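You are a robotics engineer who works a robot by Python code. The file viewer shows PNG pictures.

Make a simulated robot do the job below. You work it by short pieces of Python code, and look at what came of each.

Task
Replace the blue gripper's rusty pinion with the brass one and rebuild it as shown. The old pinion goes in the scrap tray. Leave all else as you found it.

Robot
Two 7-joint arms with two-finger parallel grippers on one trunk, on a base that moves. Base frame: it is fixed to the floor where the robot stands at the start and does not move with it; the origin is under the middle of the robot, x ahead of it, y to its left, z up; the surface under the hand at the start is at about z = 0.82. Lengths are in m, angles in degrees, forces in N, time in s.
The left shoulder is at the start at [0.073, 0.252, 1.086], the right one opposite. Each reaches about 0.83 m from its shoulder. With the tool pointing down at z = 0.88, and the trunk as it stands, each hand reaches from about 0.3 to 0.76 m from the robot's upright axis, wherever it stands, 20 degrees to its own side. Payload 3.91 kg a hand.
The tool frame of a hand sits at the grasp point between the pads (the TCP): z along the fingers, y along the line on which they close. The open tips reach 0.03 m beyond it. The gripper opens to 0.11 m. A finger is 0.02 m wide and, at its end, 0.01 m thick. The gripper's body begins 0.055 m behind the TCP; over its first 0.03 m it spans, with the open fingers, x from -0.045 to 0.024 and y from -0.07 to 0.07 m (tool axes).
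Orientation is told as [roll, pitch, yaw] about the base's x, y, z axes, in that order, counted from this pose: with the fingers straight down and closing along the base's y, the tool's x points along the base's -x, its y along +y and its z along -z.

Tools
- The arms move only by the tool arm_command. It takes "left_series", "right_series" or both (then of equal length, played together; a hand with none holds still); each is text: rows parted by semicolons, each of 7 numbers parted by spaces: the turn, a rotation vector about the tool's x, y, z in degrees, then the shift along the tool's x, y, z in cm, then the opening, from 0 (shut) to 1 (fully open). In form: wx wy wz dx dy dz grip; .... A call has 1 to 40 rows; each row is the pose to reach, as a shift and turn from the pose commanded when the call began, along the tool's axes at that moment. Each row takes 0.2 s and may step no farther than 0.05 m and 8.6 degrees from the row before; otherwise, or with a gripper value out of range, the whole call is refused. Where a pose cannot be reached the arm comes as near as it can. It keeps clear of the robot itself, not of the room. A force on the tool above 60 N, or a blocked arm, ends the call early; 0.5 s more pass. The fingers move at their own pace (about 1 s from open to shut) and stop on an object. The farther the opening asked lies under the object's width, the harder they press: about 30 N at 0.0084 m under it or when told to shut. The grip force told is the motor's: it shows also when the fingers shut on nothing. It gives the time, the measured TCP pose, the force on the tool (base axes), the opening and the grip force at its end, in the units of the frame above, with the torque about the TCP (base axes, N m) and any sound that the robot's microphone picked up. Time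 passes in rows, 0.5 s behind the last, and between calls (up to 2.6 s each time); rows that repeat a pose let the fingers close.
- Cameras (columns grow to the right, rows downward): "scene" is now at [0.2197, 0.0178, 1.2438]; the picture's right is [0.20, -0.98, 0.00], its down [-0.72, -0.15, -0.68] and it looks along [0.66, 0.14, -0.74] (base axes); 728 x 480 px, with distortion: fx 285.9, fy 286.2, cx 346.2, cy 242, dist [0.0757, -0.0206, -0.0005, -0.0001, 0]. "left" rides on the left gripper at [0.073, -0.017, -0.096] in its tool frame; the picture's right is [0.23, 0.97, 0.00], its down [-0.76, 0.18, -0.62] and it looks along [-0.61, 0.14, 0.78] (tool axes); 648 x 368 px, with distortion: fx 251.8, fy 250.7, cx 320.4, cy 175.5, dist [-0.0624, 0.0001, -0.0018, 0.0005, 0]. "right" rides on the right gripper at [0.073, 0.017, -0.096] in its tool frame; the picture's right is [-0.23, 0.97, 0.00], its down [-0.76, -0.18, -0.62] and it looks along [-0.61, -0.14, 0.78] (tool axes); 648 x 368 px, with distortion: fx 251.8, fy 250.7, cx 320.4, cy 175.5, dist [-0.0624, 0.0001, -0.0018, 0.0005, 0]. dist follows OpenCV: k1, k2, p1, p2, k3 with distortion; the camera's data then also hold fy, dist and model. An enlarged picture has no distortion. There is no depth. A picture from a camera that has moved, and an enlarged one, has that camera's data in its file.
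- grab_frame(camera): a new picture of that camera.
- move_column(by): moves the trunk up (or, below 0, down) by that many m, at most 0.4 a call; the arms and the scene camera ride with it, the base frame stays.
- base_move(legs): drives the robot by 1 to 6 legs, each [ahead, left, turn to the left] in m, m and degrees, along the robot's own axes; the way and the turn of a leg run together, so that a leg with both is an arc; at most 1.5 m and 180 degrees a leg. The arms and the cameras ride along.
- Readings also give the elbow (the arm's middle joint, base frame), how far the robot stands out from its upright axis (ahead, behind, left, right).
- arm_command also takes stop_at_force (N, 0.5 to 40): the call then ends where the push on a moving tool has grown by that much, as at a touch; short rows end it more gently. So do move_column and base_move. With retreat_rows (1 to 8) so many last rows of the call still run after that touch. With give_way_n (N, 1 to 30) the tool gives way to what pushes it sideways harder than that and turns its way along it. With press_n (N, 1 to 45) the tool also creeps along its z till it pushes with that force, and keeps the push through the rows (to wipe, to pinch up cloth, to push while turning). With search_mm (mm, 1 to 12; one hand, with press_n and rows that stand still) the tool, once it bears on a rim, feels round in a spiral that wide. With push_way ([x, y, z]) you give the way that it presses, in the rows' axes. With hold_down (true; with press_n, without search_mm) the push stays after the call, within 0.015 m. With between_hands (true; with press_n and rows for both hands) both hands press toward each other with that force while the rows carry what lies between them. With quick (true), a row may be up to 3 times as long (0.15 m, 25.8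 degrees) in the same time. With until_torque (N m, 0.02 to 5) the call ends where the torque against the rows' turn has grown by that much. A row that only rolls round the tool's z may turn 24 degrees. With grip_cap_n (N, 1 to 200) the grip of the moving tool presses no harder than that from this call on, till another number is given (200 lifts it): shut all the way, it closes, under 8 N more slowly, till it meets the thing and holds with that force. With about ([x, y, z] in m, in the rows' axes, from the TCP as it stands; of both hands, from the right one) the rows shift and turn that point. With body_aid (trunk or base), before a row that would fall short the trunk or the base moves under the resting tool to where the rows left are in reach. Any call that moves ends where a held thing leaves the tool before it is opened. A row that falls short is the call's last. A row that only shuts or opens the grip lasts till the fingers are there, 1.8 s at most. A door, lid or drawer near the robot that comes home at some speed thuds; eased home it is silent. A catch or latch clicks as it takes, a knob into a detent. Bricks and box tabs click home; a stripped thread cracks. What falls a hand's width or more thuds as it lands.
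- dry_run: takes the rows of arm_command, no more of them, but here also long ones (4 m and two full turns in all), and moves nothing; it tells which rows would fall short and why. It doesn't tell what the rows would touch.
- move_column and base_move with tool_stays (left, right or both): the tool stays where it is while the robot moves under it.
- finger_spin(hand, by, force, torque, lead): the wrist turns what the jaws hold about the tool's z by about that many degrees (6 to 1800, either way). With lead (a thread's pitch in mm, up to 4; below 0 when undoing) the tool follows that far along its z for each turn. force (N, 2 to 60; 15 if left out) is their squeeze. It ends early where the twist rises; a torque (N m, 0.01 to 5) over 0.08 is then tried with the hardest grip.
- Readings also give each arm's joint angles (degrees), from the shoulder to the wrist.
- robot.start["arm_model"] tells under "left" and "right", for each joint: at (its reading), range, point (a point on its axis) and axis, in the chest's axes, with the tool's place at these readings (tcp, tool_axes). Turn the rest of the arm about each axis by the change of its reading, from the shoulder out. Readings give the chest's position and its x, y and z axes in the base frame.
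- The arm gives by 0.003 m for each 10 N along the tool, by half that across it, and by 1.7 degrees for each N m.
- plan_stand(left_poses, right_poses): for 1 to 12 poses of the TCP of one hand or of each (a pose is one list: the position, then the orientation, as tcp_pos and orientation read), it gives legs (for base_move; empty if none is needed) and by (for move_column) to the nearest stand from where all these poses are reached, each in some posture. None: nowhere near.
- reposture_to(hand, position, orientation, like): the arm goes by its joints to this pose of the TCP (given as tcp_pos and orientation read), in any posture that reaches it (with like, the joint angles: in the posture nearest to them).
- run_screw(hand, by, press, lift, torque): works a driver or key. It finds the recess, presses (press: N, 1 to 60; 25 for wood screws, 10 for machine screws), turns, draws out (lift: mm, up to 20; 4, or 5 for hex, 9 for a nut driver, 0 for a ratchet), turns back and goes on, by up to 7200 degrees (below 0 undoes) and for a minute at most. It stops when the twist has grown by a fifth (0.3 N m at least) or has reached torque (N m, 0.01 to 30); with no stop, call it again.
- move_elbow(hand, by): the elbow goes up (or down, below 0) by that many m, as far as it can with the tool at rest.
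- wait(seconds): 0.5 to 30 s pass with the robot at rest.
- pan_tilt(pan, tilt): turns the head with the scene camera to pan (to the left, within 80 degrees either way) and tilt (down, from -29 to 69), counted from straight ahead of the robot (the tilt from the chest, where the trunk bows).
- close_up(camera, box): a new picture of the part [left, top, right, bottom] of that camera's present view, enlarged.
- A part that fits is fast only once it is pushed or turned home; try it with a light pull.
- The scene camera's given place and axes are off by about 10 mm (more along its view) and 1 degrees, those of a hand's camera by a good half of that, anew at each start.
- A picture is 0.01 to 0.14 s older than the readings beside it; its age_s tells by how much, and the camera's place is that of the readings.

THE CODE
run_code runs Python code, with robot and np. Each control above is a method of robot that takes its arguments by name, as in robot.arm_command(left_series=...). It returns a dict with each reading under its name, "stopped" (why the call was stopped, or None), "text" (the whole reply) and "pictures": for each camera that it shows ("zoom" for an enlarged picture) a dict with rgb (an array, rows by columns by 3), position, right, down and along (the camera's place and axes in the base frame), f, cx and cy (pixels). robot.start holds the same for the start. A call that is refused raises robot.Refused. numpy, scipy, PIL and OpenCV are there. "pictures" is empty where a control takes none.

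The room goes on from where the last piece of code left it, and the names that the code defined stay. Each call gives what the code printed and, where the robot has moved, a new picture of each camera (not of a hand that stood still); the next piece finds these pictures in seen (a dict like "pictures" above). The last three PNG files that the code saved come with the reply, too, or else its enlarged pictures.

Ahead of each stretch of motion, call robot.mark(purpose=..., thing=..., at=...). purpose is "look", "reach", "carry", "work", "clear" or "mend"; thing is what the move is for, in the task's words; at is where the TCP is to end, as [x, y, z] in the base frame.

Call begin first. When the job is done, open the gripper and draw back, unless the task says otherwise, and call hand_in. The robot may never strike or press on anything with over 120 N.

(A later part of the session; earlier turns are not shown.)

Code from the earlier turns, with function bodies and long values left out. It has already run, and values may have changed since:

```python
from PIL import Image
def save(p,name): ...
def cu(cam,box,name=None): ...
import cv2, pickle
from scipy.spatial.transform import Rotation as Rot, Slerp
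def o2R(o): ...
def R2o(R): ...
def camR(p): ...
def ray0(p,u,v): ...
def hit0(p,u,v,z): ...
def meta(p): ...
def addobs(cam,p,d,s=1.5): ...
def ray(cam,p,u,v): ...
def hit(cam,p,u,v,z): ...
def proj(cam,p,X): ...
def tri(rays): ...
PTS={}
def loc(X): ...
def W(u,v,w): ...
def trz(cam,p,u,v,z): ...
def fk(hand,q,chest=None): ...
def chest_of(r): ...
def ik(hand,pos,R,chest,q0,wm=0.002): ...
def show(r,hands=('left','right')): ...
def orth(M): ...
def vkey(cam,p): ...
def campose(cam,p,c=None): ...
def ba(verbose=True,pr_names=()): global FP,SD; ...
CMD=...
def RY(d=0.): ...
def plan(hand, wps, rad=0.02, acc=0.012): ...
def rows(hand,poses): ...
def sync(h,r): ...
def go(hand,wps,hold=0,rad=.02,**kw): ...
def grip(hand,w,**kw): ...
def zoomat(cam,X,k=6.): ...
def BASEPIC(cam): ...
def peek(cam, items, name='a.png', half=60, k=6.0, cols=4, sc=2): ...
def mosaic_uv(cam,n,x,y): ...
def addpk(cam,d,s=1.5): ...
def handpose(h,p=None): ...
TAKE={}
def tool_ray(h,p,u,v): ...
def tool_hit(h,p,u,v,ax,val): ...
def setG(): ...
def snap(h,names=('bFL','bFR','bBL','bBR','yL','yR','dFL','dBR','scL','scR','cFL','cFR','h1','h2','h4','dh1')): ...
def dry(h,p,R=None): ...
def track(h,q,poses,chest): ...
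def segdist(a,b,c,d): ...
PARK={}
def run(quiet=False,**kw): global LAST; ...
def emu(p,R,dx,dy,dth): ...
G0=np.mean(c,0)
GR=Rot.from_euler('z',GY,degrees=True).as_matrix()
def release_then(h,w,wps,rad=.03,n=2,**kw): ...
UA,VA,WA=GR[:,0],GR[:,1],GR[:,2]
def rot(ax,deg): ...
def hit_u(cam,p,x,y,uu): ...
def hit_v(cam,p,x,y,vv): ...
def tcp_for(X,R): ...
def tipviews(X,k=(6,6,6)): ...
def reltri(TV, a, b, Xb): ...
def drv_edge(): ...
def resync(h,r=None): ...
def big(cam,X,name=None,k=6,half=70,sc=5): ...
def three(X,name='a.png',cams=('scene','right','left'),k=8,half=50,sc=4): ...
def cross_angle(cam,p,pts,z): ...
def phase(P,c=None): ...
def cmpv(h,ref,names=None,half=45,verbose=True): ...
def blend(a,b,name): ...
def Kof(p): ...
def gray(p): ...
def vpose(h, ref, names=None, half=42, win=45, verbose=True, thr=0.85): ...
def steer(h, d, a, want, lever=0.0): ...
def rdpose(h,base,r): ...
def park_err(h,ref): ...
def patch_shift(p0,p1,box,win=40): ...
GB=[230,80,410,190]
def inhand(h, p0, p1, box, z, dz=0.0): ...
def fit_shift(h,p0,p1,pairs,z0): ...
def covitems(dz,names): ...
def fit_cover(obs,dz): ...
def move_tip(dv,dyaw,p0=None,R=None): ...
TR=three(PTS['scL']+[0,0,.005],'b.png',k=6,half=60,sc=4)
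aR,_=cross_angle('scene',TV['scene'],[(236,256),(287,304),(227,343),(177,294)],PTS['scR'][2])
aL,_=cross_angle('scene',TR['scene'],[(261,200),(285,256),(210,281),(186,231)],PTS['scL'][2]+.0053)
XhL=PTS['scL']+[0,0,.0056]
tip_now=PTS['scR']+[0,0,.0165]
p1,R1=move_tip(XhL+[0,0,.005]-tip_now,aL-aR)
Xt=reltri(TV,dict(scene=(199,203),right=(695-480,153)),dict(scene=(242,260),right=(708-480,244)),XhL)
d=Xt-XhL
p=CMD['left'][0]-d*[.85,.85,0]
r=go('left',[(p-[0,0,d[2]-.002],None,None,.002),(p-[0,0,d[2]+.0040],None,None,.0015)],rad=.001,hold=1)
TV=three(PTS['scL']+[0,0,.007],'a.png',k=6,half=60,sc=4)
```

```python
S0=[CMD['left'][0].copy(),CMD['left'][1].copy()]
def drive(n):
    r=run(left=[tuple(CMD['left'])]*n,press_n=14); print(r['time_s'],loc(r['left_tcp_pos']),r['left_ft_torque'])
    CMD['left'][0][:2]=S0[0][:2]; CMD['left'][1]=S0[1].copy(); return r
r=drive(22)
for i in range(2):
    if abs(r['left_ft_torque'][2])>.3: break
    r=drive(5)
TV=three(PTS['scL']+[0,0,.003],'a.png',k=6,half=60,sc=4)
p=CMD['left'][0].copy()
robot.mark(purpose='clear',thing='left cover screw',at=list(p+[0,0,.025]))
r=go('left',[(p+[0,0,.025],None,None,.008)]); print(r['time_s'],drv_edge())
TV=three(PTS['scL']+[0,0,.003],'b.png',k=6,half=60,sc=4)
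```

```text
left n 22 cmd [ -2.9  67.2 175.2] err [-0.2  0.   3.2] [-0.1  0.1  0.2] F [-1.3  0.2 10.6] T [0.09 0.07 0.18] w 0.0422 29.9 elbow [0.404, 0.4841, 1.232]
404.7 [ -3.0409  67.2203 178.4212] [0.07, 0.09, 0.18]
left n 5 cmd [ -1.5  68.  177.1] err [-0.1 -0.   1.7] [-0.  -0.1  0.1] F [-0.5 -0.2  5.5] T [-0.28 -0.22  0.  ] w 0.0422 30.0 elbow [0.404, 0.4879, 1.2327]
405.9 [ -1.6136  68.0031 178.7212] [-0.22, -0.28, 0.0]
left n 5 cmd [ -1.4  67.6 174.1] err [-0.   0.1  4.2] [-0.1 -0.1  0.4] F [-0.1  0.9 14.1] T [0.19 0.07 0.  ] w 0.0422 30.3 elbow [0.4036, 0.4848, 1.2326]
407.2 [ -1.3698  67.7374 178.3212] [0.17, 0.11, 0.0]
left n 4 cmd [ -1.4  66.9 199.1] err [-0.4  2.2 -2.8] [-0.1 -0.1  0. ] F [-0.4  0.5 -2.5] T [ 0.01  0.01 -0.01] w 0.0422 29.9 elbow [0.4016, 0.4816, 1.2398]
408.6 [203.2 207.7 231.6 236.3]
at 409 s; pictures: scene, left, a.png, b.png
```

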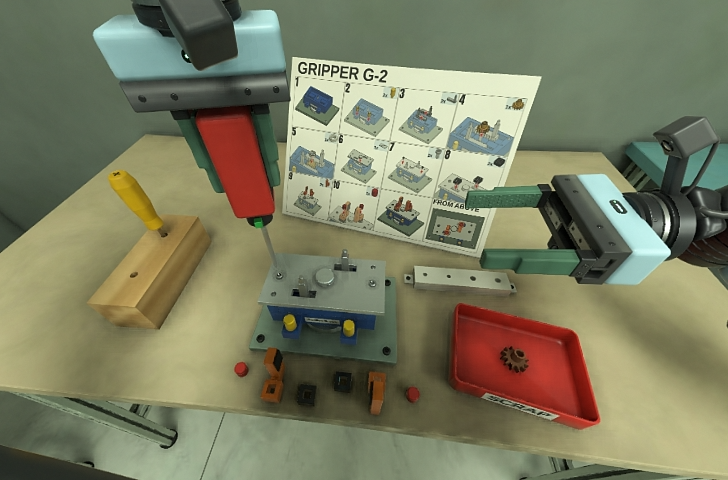

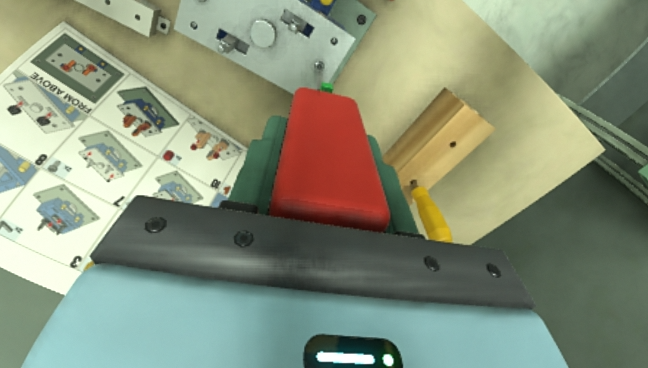

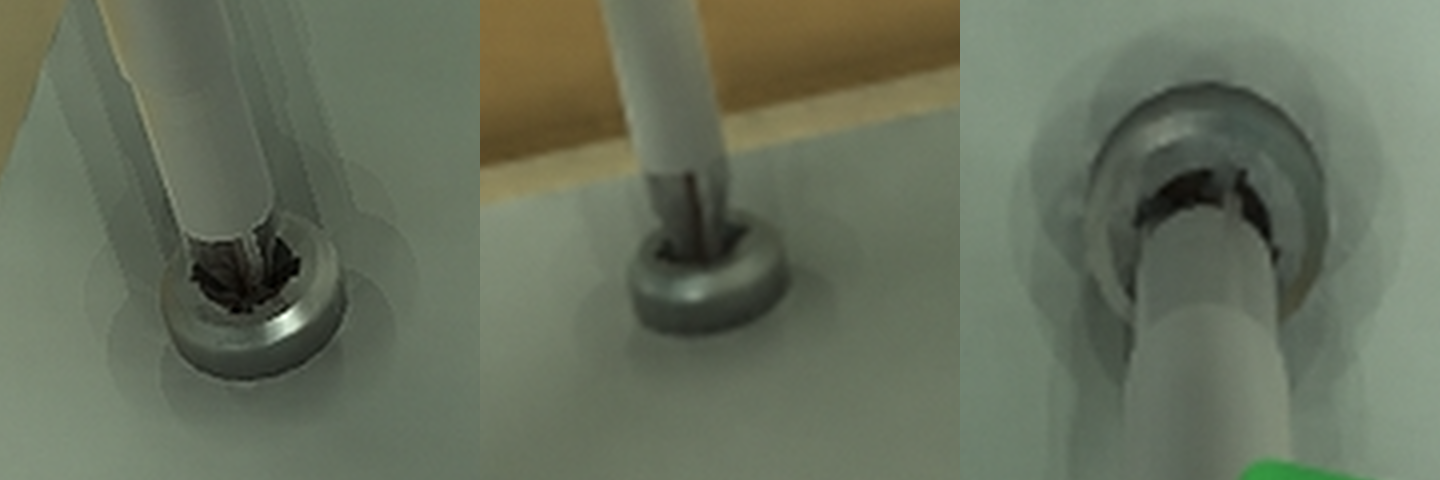

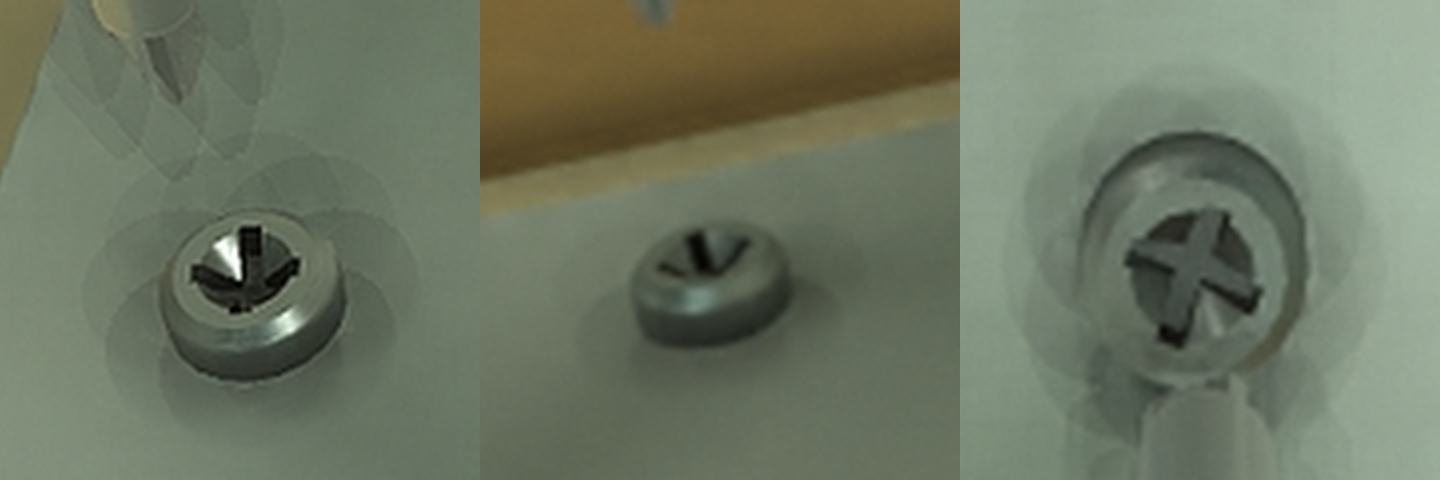

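```python
def topview(cam,p,X,half=.007,n=280):
    Q=X+(np.array([[1,1,0],[1,-1,0],[-1,-1,0],[-1,1,0]])*half)@GR.T
    H=cv2.getPerspectiveTransform(proj(cam,p,Q).astype(np.float32),np.float32([[0,0],[n,0],[n,n],[0,n]]))
    return cv2.warpPerspective(np.asarray(p['rgb']).astype(np.uint8),H,(n,n),flags=cv2.INTER_CUBIC)
rowsI=[]
for n in ['scL','scR']:
    rowsI.append(np.hstack([topview('right',TAKE['cap2']['z'][n][1],PTS[n]),topview('left',TAKE['cap1']['z'][n][1],PTS[n]),topview('scene',zoomat('scene',PTS[n]),PTS[n]),topview('left',zoomat('left',PTS[n]),PTS[n])]))
Image.fromarray(np.vstack(rowsI)).save('a.png')
a=three(PTS['scL'],None,cams=('right',),k=6,half=50,sc=4) if False else None
Image.fromarray(np.hstack([big('right',PTS[n],None,6,60,4)['rgb'] for n in ['scL','scR']])).save('b.png')
```

```text
at 409 s; pictures: a.png, b.png
```

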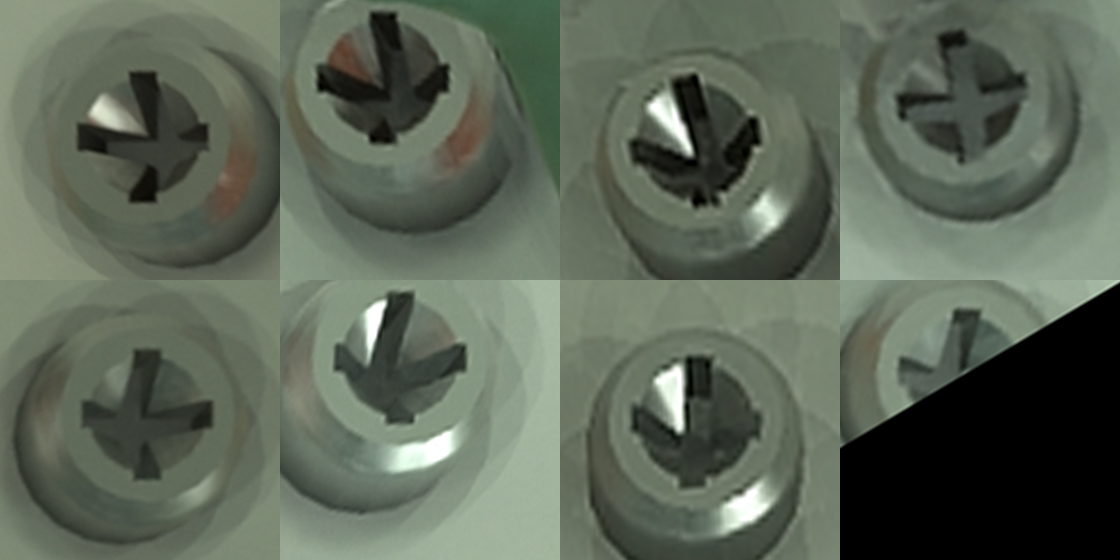

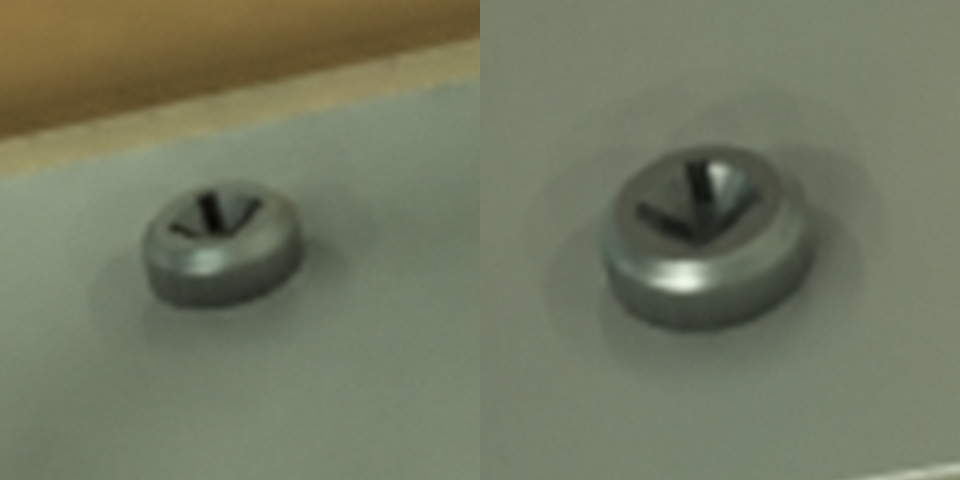

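```python
robot.mark(purpose='work',thing='left cover screw',at=list(W(-1.4,66.9,177.5)))
p=S0[0].copy(); p[2]=G0[2]+.1835; p2=p.copy(); p2[2]=G0[2]+.1772
r=go('left',[(p,None,None,.006),(p2,None,None,.0015)],rad=.001,hold=1)
TV=three(PTS['scL']+[0,0,.003],'a.png',k=6,half=60,sc=4)
```

```text
left n 9 cmd [ -1.4  66.9 177.2] err [1.1 1.5 0.5] [-0.3  0.1  0. ] F [-1.1 -0.9  2.6] T [-0.07  0.01  0.03] w 0.0422 30.2 elbow [0.4049, 0.4898, 1.229]
at 411 s; pictures: scene, left, a.png
```

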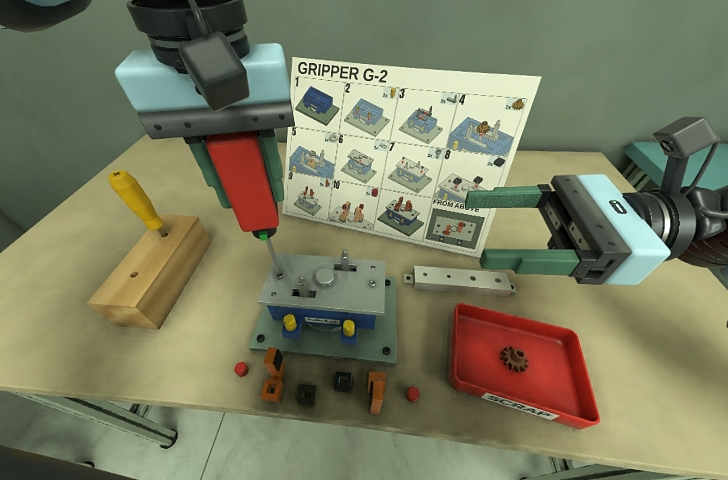

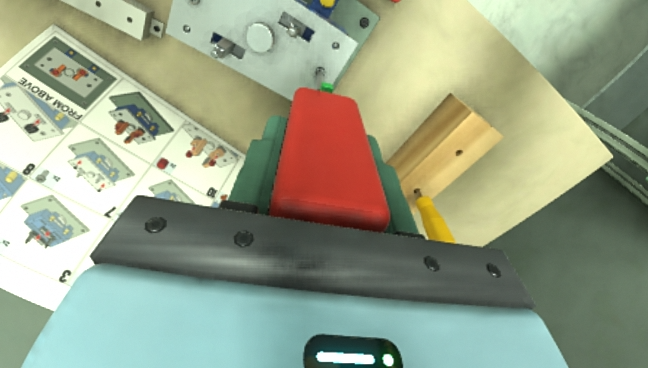

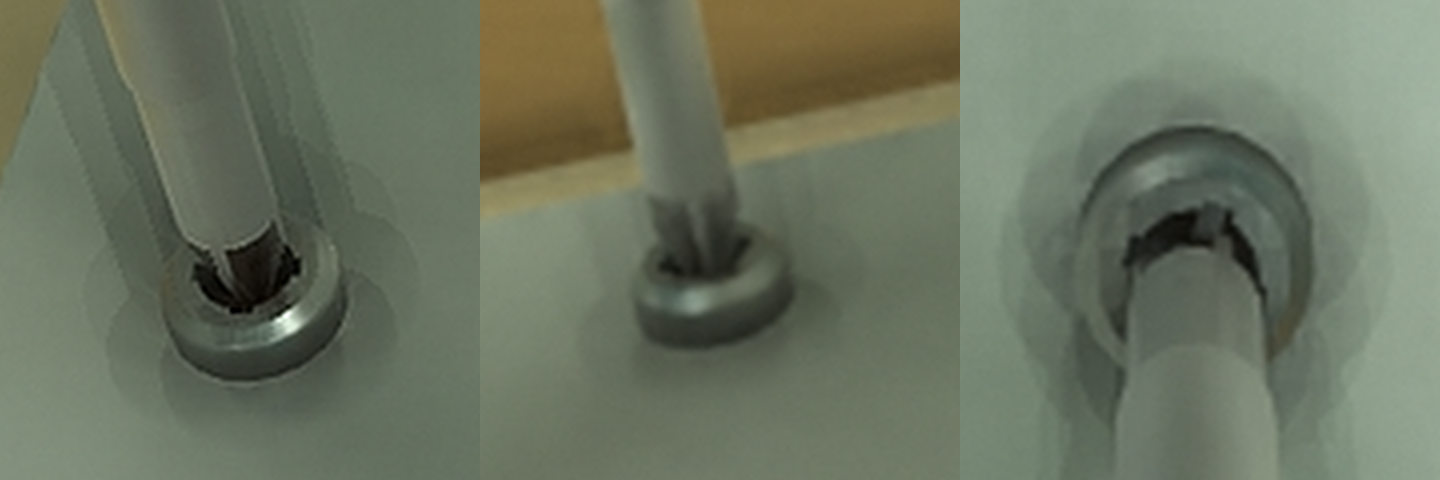

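```python
p,R,g=CMD['left']; p3=p-[0,0,.0055]
r=run(left=[(p3,R,0)]*3); print(r['time_s'],r['left_ft_torque'])
TV=three(PTS['scL']+[0,0,.003],'a.png',k=6,half=60,sc=4)
robot.mark(purpose='clear',thing='left cover screw',at=list(p+[0,0,.024]))
r=go('left',[(p+[0,0,.024],None,None,.01)]); print(r['time_s'],drv_edge())
Image.fromarray(np.hstack([topview('scene',zoomat('scene',PTS['scL']),PTS['scL']),topview('left',zoomat('left',PTS['scL']),PTS['scL'])])).save('b.png')
```

```text
left n 3 cmd [ -1.4  66.9 171.7] err [0.5 1.2 5.6] [-0.  -0.1  0.6] F [-1.1  1.6 14.8] T [0.04 0.15 0.43] w 0.0418 29.7 elbow [0.4038, 0.4863, 1.2292]
411.5 [0.0, 0.15, 0.43]
left n 4 cmd [ -1.4  66.9 201.2] err [-0.3  2.2 -3.3] [-0.1 -0.1  0. ] F [-0.7 -0.7 -3.8] T [-0.    0.02 -0.02] w 0.0418 30.1 elbow [0.4039, 0.4852, 1.2414]
412.9 [204.7 209.4 233.1 237.8]
at 413 s; pictures: scene, left, a.png, b.png
```

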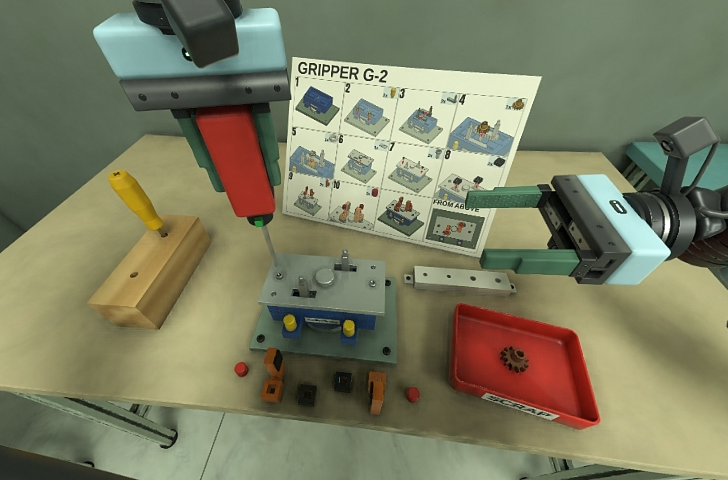

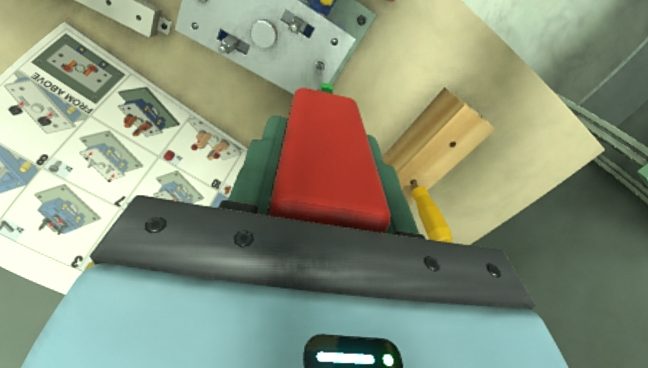

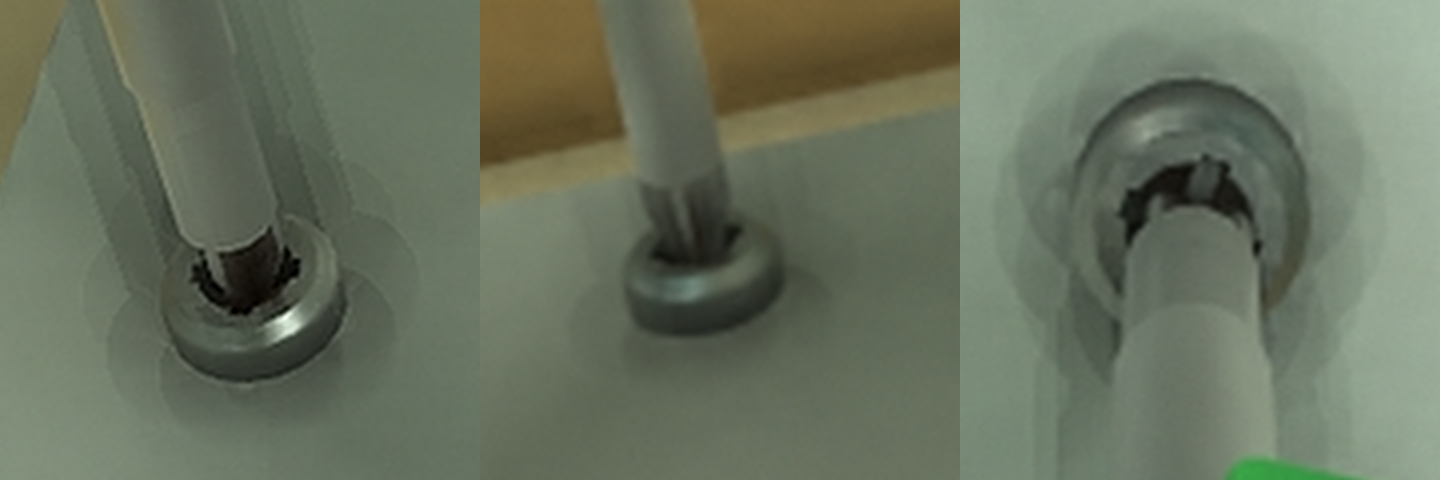

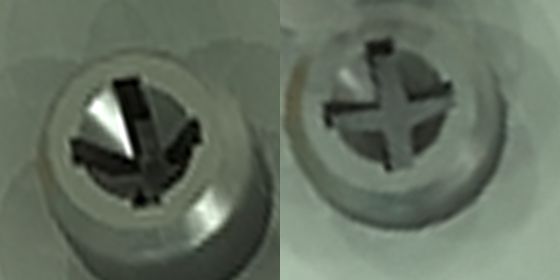

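```python
pB=W(-7,68-20.7,132.7)
robot.mark(purpose='reach',thing="driver's direction bar",at=list(pB))
pl=plan('left',[(W(-2.2,68,203.5),RY(),None,.01)])
pr=plan('right',[(W(-7,-60,132.7),None,None,.03),(pB,None,None,.025)])
n=max(len(pl),len(pr)); pl2=pl+[pl[-1]]*(n-len(pl)); pr2=pr+[pr[-1]]*(n-len(pr))
t=robot.dry_run(left_series=rows('left',pl2),right_series=rows('right',pr2))['text']; print(n,len(pl),t)
if t.startswith('every'):
    r=run(left=pl,right=pr); cu('right',[200,80,440,200],'a.png')
```

```text
11 3 every row is in reach
left n 11 cmd [ -2.2  68.  203.5] err [-0.1  1.3 -4.1] [-0.1  0.1  0.2] F [ 0.4 -0.2 -3.7] T [-0.01  0.   -0.01] w 0.0418 30.1 elbow [0.4053, 0.4838, 1.2313]
right n 11 cmd [ -7.   47.3 132.7] err [-1.2 -0.8 -3.1] [-0.3 -0.1 -0.1] F [-0.2 -0.6 -0.2] T [ 0.02  0.   -0.01] w 0.0801 0.0 elbow [0.5918, -0.2793, 0.9988]
at 416 s; pictures: scene, right, left, a.png
```

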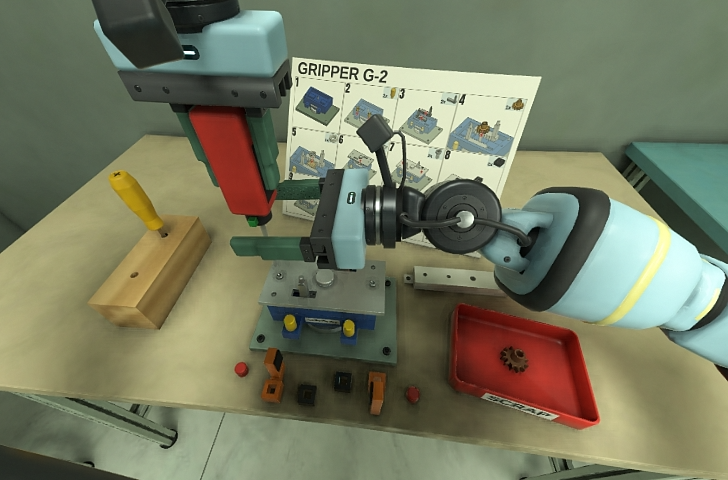

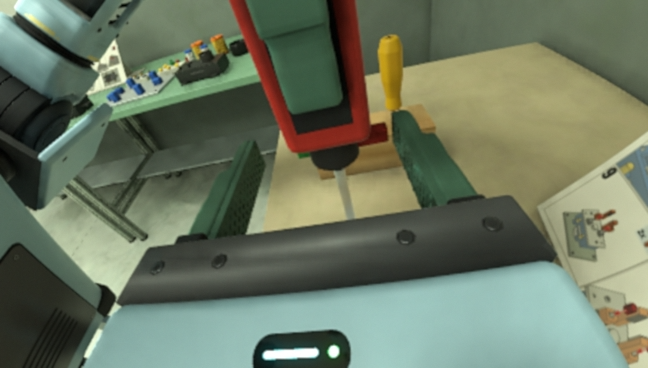

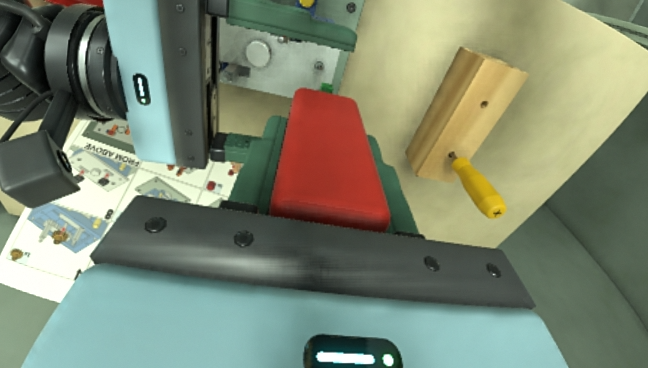

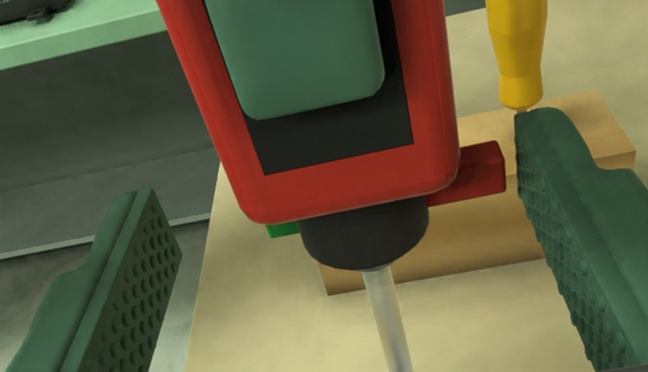

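```python
print({h:(loc(CMD[h][0]),CMD[h][2]) for h in CMD})
print(list(PTS.keys()))
```

```text
{'left': (array([ -2.2,  68. , 203.5]), 0.0), 'right': (array([ -7. ,  47.3, 132.7]), 0.7272727272727273)}
['cFL', 'cFR', 'cBR', 'cBL', 'scR', 'dFL', 'dBR', 'bFL', 'bFR', 'bBR', 'yL', 'yR', 'cap1', 'j1tFL', 'j1tFR', 'j1bFL', 'j1bFR', 'k1FL', 'k1FR', 'f1FL', 'f1FR', 'f1BL', 'f1BR', 'f2FL', 'f2FR', 'f2BL', 'f2BR', 'g2FL', 'g2FR', 'j2tBR', 'knob', 'h1', 'h2', 'h3', 'h4', 'pin', 'barBR', 'barFR', 'shR', 'dh1', 'dh2', 'pTL', 'pTR', 'pBL', 'pBR', 'wBR', 'scL', 'cap2', 'bBL', 'tipA1', 'tipB1', 'cap1p', 'hL', 'dwBR', 'hoBL', 'rk2L', 'hR', 'dwFL', 'hoFL', 'hoFR', 'hoBR', 'hub', 'ring', 'shaft']
at 416 s; pictures: none, as the robot has not moved
```

```python
for c in ['scene','left','right']:
    p=robot.grab_frame(camera=c)['pictures'][c]; save(p,c+'.png')
```

```text
at 416 s; pictures: scene.png, left.png, right.png
```

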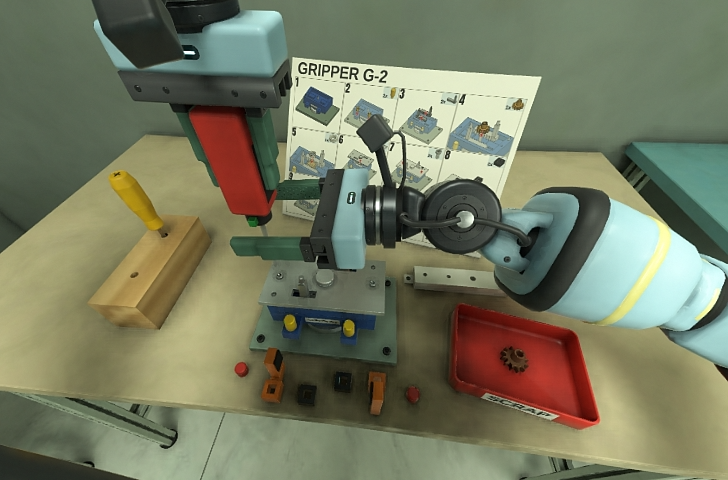

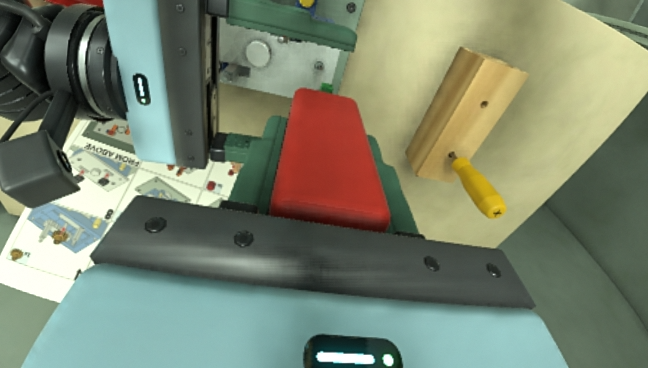

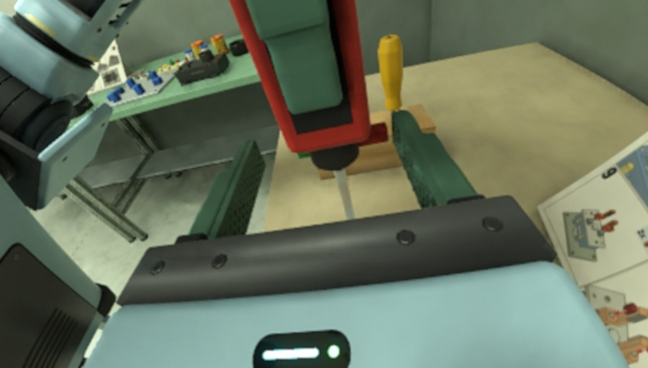

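```python
tgt=CMD['right'][0]-UA*0.0145
robot.mark(purpose='work',thing="driver's direction bar (set back as found)",at=list(map(float,tgt)))
r=go('right',[(tgt,None,None,.002)],stop_at_force=7)
print(r['text'])
p=cu('right',[250,100,450,210],'a.png')
print(drv_edge())
```

```text
right n 8 cmd [-21.5  47.3 132.7] err [-1.1  0.7 -1.7] [-0.2 -0.1 -0.2] F [1.5 0.6 0.2] T [ 0.02  0.   -0.02] w 0.0806 0.7 elbow [0.5946, -0.2859, 1.0125]
  >> ['heard: click']
time_s: 417.5
left_tcp_pos: [0.568, 0.2302, 1.1087]
left_orientation: [-0.1, 0.2, 14.0]
left_wrist_force: [-0.8, -1.0, -2.5]
left_ft_torque: [-0.06, 0.09, -0.03]
left_grip_width: 0.0418
left_finger_force: 29.8
left_joint angles: [151.4, 39.6, -91.3, 107.8, 118.8, -99.9, 76.2]
left_elbow: [0.4036, 0.4817, 1.2338]
right_tcp_pos: [0.555, 0.2052, 1.0394]
right_orientation: [0.1, 84.8, -76.3]
right_wrist_force: [1.3, 0.9, 0.2]
right_ft_torque: [0.02, 0.01, -0.02]
right_grip_width: 0.0806
right_finger_force: 0.7
right_joint angles: [105.4, 21.2, -79.2, 109.4, -68.8, 17.5, -32.4]
right_elbow: [0.5946, -0.2859, 1.0125]
right joints allow a turn about the tool's z of: [330.0, -140.0]
trunk travel left (down, up): [-0.355, 0.16]
robot x, y, heading: [0.1622, 0.0013, 8.4]
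stands out: [0.504, 0.305, 0.504, 0.406]
chest position: [0.2197, 0.0099, 1.1007]
chest axes: [[0.8534, 0.1238, -0.5064], [-0.1436, 0.9896, -0.0001], [0.5011, 0.0728, 0.8623]]
head pan, tilt: [11.5, 47.4]
heard: click
[204.8 209.4 232.9 238. ]
at 417 s; pictures: scene, right, a.png
```

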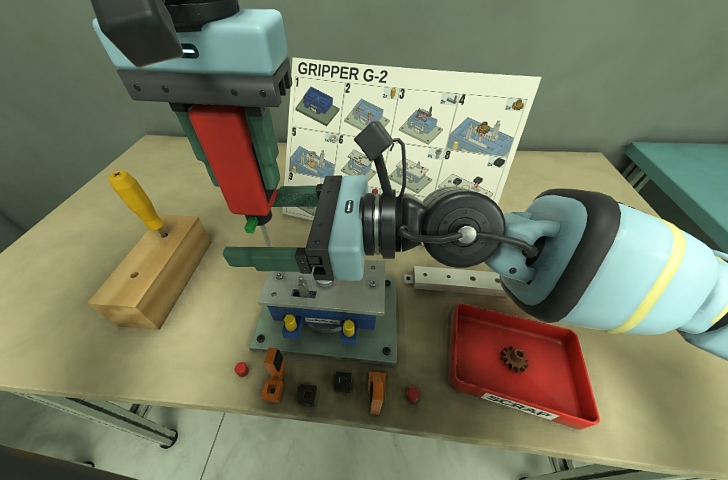

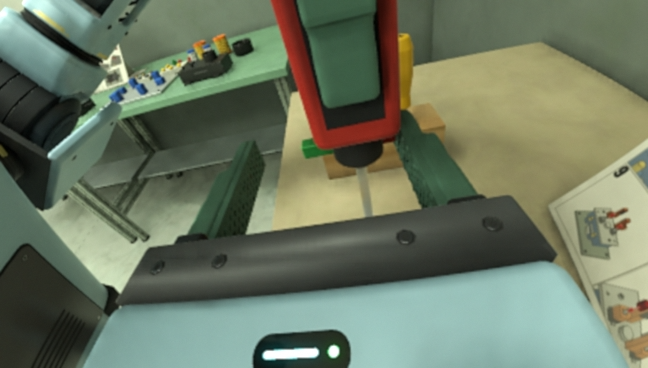

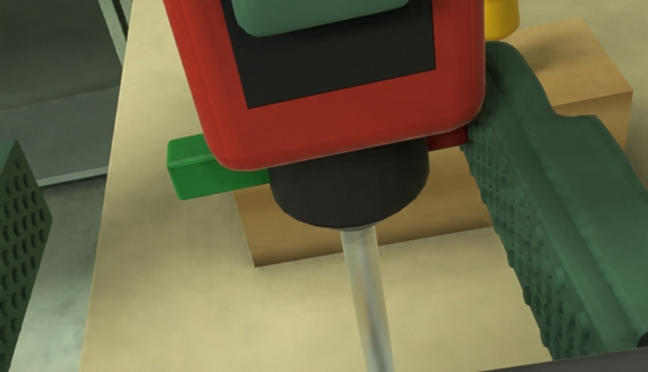

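```python
pr=plan('right',[(W(-9,47.3,133),None,None,.02),(W(-9,-15,135),None,None,.04),(W(-103,-36,70),RY(),.032,.04)],rad=.012)
pl=plan('left',[(W(-1.3,301,168),RY(-90),None,.03)])
print(len(pr),len(pl))
print(robot.dry_run(right_series=rows('right',pr))['text'])
print(robot.dry_run(left_series=rows('left',pl))['text'])
print(loc(PTS['dh1']),loc(PTS['dh2']))
print(TAKE['drv'].keys(), loc(TAKE['drv']['cmd'][0]), list(TAKE['drv'].get('z',{}).keys()))
print(TAKE['drv']['r']['left_joint angles'], TAKE['drv']['r']['left_tcp_pos'],TAKE['drv']['r']['left_orientation'])
for i,p in enumerate(pr): print(i,loc(p[0]).round(0))
save(TAKE['drv']['base'],'a.png')
```

```text
20 14
every row is in reach
every row is in reach
[ -1.067  299.5289 -23.0852] [ 84.1401 299.2348 -22.6212]
dict_keys(['cmd', 'base', 'r', 'z', 'grip']) [ -0.5 301.   88. ] []
[123.9, 77.6, -76.6, 117.6, 98.9, -104.6, -43.5] [0.5157, 0.4544, 0.9962] [-0.1, -0.1, -76.6]
0 [-14.  47. 133.]
1 [ -9.  33. 133.]
2 [ -9.   3. 134.]
3 [-12. -16. 133.]
4 [-19. -17. 128.]
5 [-25. -19. 124.]
6 [-31. -20. 120.]
7 [-37. -21. 115.]
8 [-44. -23. 111.]
9 [-50. -24. 107.]
10 [-56. -26. 102.]
11 [-63. -27.  98.]
12 [-69. -28.  94.]
13 [-75. -30.  89.]
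14 [-81. -31.  85.]
15 [-88. -33.  81.]
16 [-94. -34.  76.]
17 [-99. -35.  73.]
18 [-102.  -36.   71.]
19 [-103.  -36.   70.]
at 417 s; pictures: scene, a.png
```

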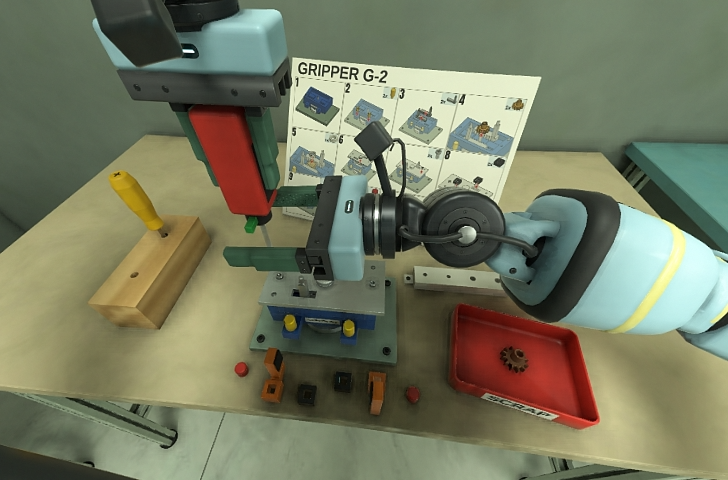

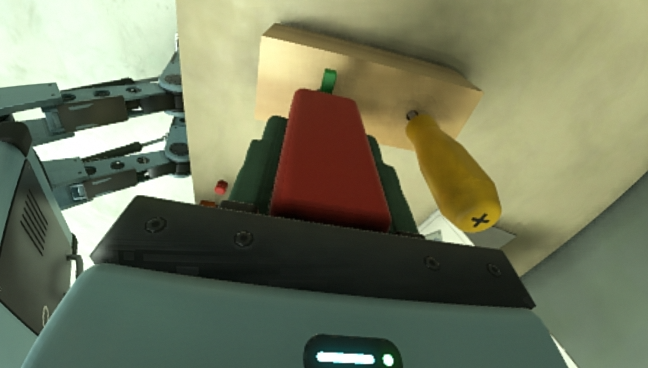

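```python
robot.mark(purpose='carry',thing='electric driver back to its holder',at=list(map(float,W(-1.3,301,168))))
r=run(right=pr,left=[tuple(CMD['left'])]*3+pl)
print(r['left_joint angles'],r['right_joint angles'])
print(drv_edge())
o=three(PTS['dh1']+[0,0,.005],'a.png',cams=('scene','left'),k=6,half=70,sc=4)
```

```text
left n 20 cmd [ -1.3 301.  168. ] err [ 0.2  0.8 -2. ] [0.  0.3 0.1] F [ 0.1  0.1 -3.5] T [-0.   -0.02  0.03] w 0.0418 30.2 elbow [0.2658, 0.5889, 1.1362]
right n 20 cmd [-103.  -36.   70.] err [ 0.1  0.4 -2.4] [0.  0.  0.1] F [0.2 1.1 0.2] T [ 0.01 -0.01  0.01] w 0.032 0.1 elbow [0.5924, -0.1859, 1.1569]
[140.2, 73.4, -81.6, 111.2, 106.4, -113.4, -42.6] [131.9, 4.9, -86.5, 110.2, -77.8, 90.2, -79.9]
[206.  210.4 234.3 239. ]
at 422 s; pictures: scene, right, left, a.png
```

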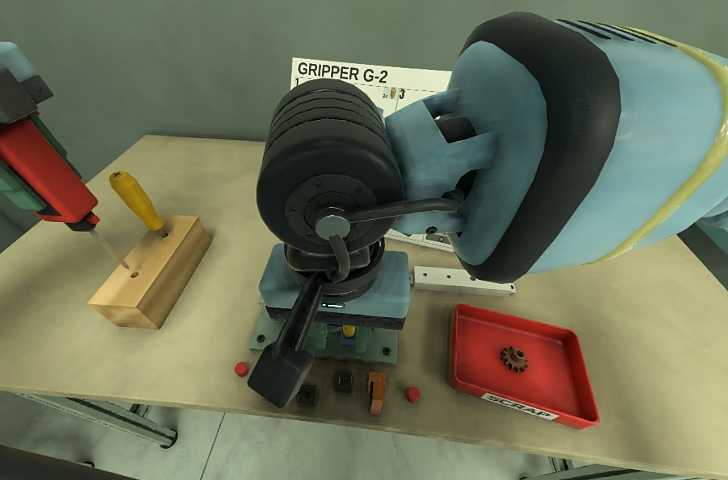

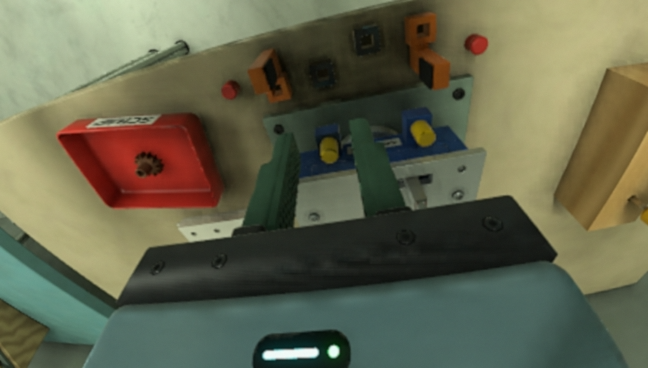

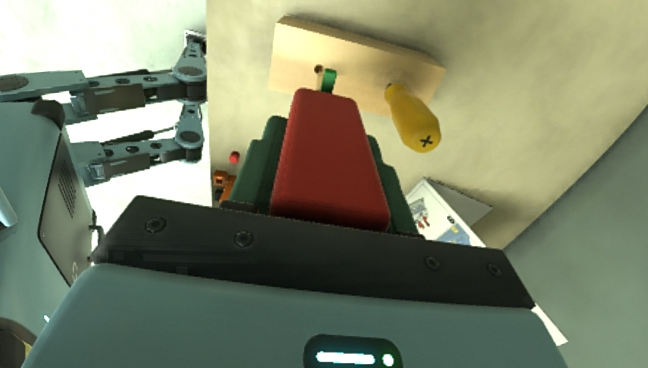

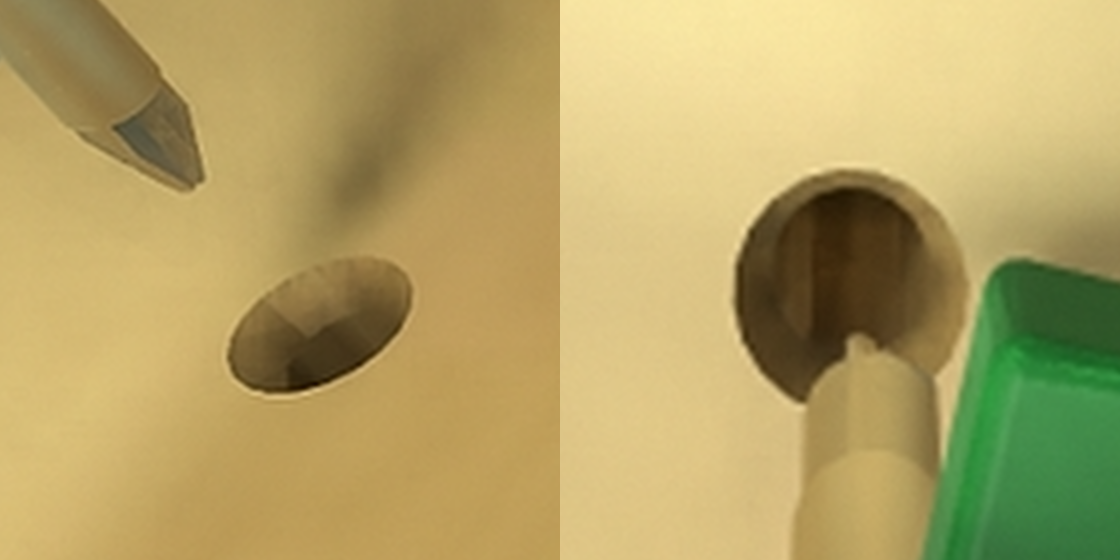

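```python
tip=tri([ray('scene',o['scene'],197,186),ray('left',o['left'],858-560,338)])
hole=tri([ray('scene',o['scene'],320,325),ray('left',o['left'],851-560,288)])
print(loc(tip),loc(hole))
for c,t,hh in [('scene',(197,186),(320,325)),('left',(298,338),(291,288))]:
    print(c,loc(hit(c,o[c],*t,tip[2])),loc(hit(c,o[c],*hh,hole[2])))
```

```text
[ -0.4401 299.9385  -8.696 ] [ -0.9105 298.5439 -22.1105]
scene [ -0.6534 299.9897  -8.696 ] [ -1.6329 298.7273 -22.1105]
left [ -0.2489 299.84    -8.696 ] [ -0.2579 298.2106 -22.1105]
at 422 s; pictures: none, as the robot has not moved
```

```python
robot.mark(purpose='carry',thing='electric driver into its holder',at=list(map(float,W(-1.5,300,87))))
r=go('left',[(W(-1.7,299.7,160),None,None,.005),(W(-1.5,300,95),None,None,.005),(W(-1.5,300,85),None,None,.002)],rad=.004,stop_at_force=6)
print(drv_edge())
```

```text
left n 20 cmd [ -1.5 300.1  89.4] err [-0.1 -0.3 -0.5] [0.  0.3 0.1] F [-0.8 -1.6 -1.8] T [ 0.   -0.03  0.  ] w 0.0418 29.7 elbow [0.2464, 0.5923, 1.1148]
  >> ["stopped in row 20 (left hand): the force on the tool changed by as much as was asked; the commanded pose now lies on the row's line, as far along as the tool got"]
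[205.1 209.5 234.  238.7]
at 427 s; pictures: scene, left, 1053_zoom.png
```

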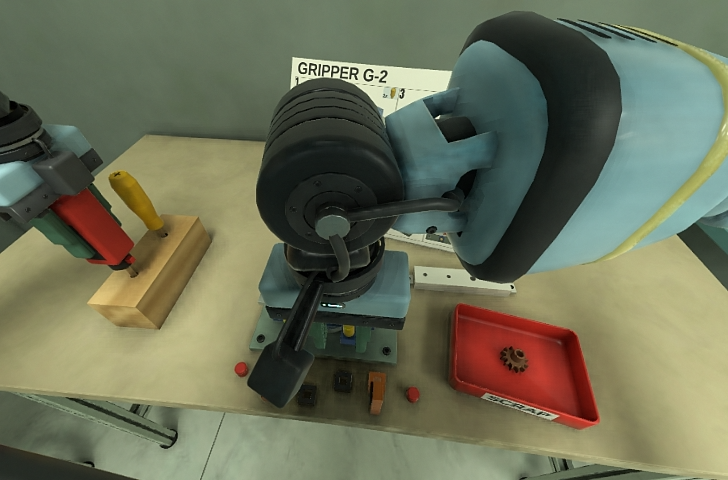

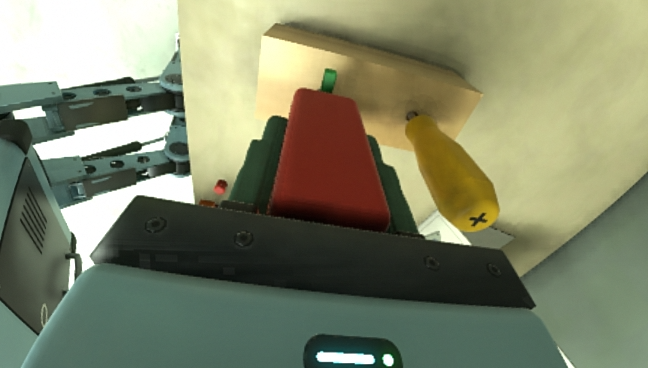

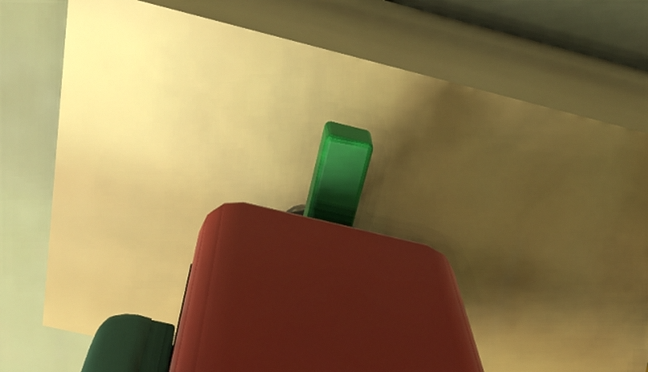

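```python
print(dry('right',W(-104.5,109.7,-57),RY()))
print(dry('right',W(-104.5,109.7,40),RY()))
print(dry('right',W(-25,25,90),RY()))
pl=plan('left',[(W(-1.5,232,92),None,None,.03),(W(-60,215,160),RY(-45),None,.04)],rad=.02)
print(robot.dry_run(left_series=rows('left',pl))['text'])
print(robot.start['left_tcp_pos'],loc(np.array(robot.start['left_tcp_pos'])),robot.start['left_orientation'])
```

```text
right hand would fall short: row 1 (row 1: the arm would meet the robot's body; short by 0.047 m and 0.0 degrees; no clear posture reaches the last pose from here; it does with the base 0.071 m ahead and 0.071 to the left; it does with the tool turned by [8.0, 13.0, 0.0] degrees about the base axes; with body_aid the robot looks for a place from which the rows are in reach)
right hand would fall short: row 1 (row 1: the arm would meet the robot's body; short by 0.047 m and 0.0 degrees; no clear posture reaches the last pose from here; it does with the base 0.0 m ahead and 0.1 to the left; it does with the tool turned by [15.0, 4.0, 0.0] degrees about the base axes; with body_aid the robot looks for a place from which the rows are in reach)
every row is in reach
every row is in reach
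[0.4755, 0.3341, 1.0746] [-69.1112 192.1334 166.2212] [0.0, 0.0, 0.2]
at 427 s; pictures: scene
```

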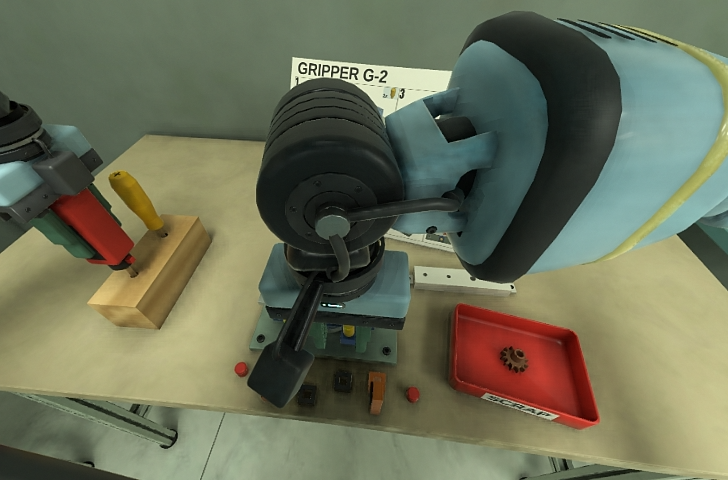

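```python
wps=[(W(-1.5,232,92),None,None,.025),(W(-80,232,170),RY(),.030,.04)]
print(robot.dry_run(left_series=rows('left',plan('left',wps,.02)))['text'])
robot.mark(purpose='clear',thing='electric driver',at=list(map(float,W(-80,232,170))))
r=release_then('left',.068,wps,rad=.02,n=3)
```

```text
every row is in reach
left n 20 cmd [-80. 232. 170.] err [-0.8  1.1 -0.8] [ 0.2 -0.   0.1] F [ 0.3  0.1 -0.2] T [0.01 0.02 0.02] w 0.0307 0.0 elbow [0.2636, 0.584, 1.155]
at 432 s; pictures: scene, left
```

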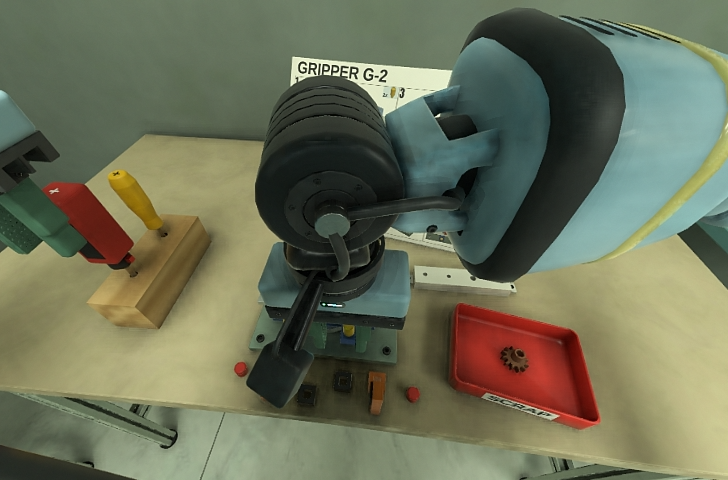

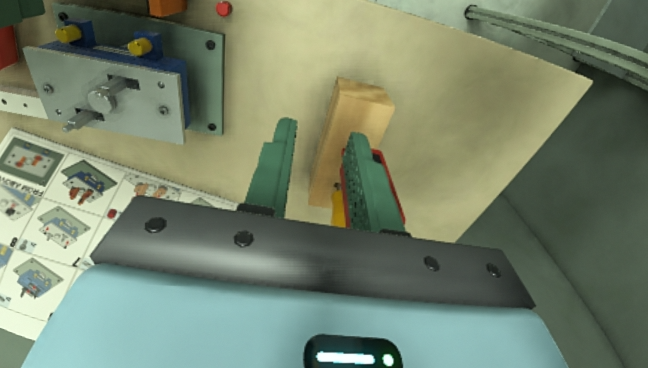

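```python
P=PARK['blk2']; print(loc(P['cmd'][0]), np.degrees(Rot.from_matrix(P['cmd'][1]@RY().T).as_rotvec()).round(2))
T=TAKE['blk2']; print(loc(T['cmd'][0]), np.degrees(Rot.from_matrix(T['cmd'][1]@RY().T).as_rotvec()).round(2), list(T['z'].keys()))
robot.mark(purpose='reach',thing='black block',at=list(map(float,P['cmd'][0])))
r=go('right',[(P['cmd'][0]+[0,0,.035],P['cmd'][1],.033,.035),(P['cmd'][0]+[0,0,.022],None,None,.012)])
e=park_err('right',P); print((e@GR*1000).round(2))
g=cu('right',GB)
Image.fromarray(np.vstack([P['grip']['rgb'],g['rgb']]).astype(np.uint8)).save('a.png')
```

```text
[-103.     -36.     -58.249] [0. 0. 0.]
[ 28.  -26.7  35.7] [0. 0. 0.] ['bBL', 'bBR', 'dBR', 'scL', 'scR', 'cFR', 'h1', 'h2', 'h4', 'dh1']
right n 7 cmd [-103.   -36.   -36.2] err [-1.   0.9 -1.8] [0.  0.  0.1] F [ 0.3 -0.1  0.2] T [ 0.02 -0.01 -0.04] w 0.032 0.1 elbow [0.6023, -0.1853, 1.1026]
[-0.02  0.67 19.22]
at 433 s; pictures: scene, right, a.png
```

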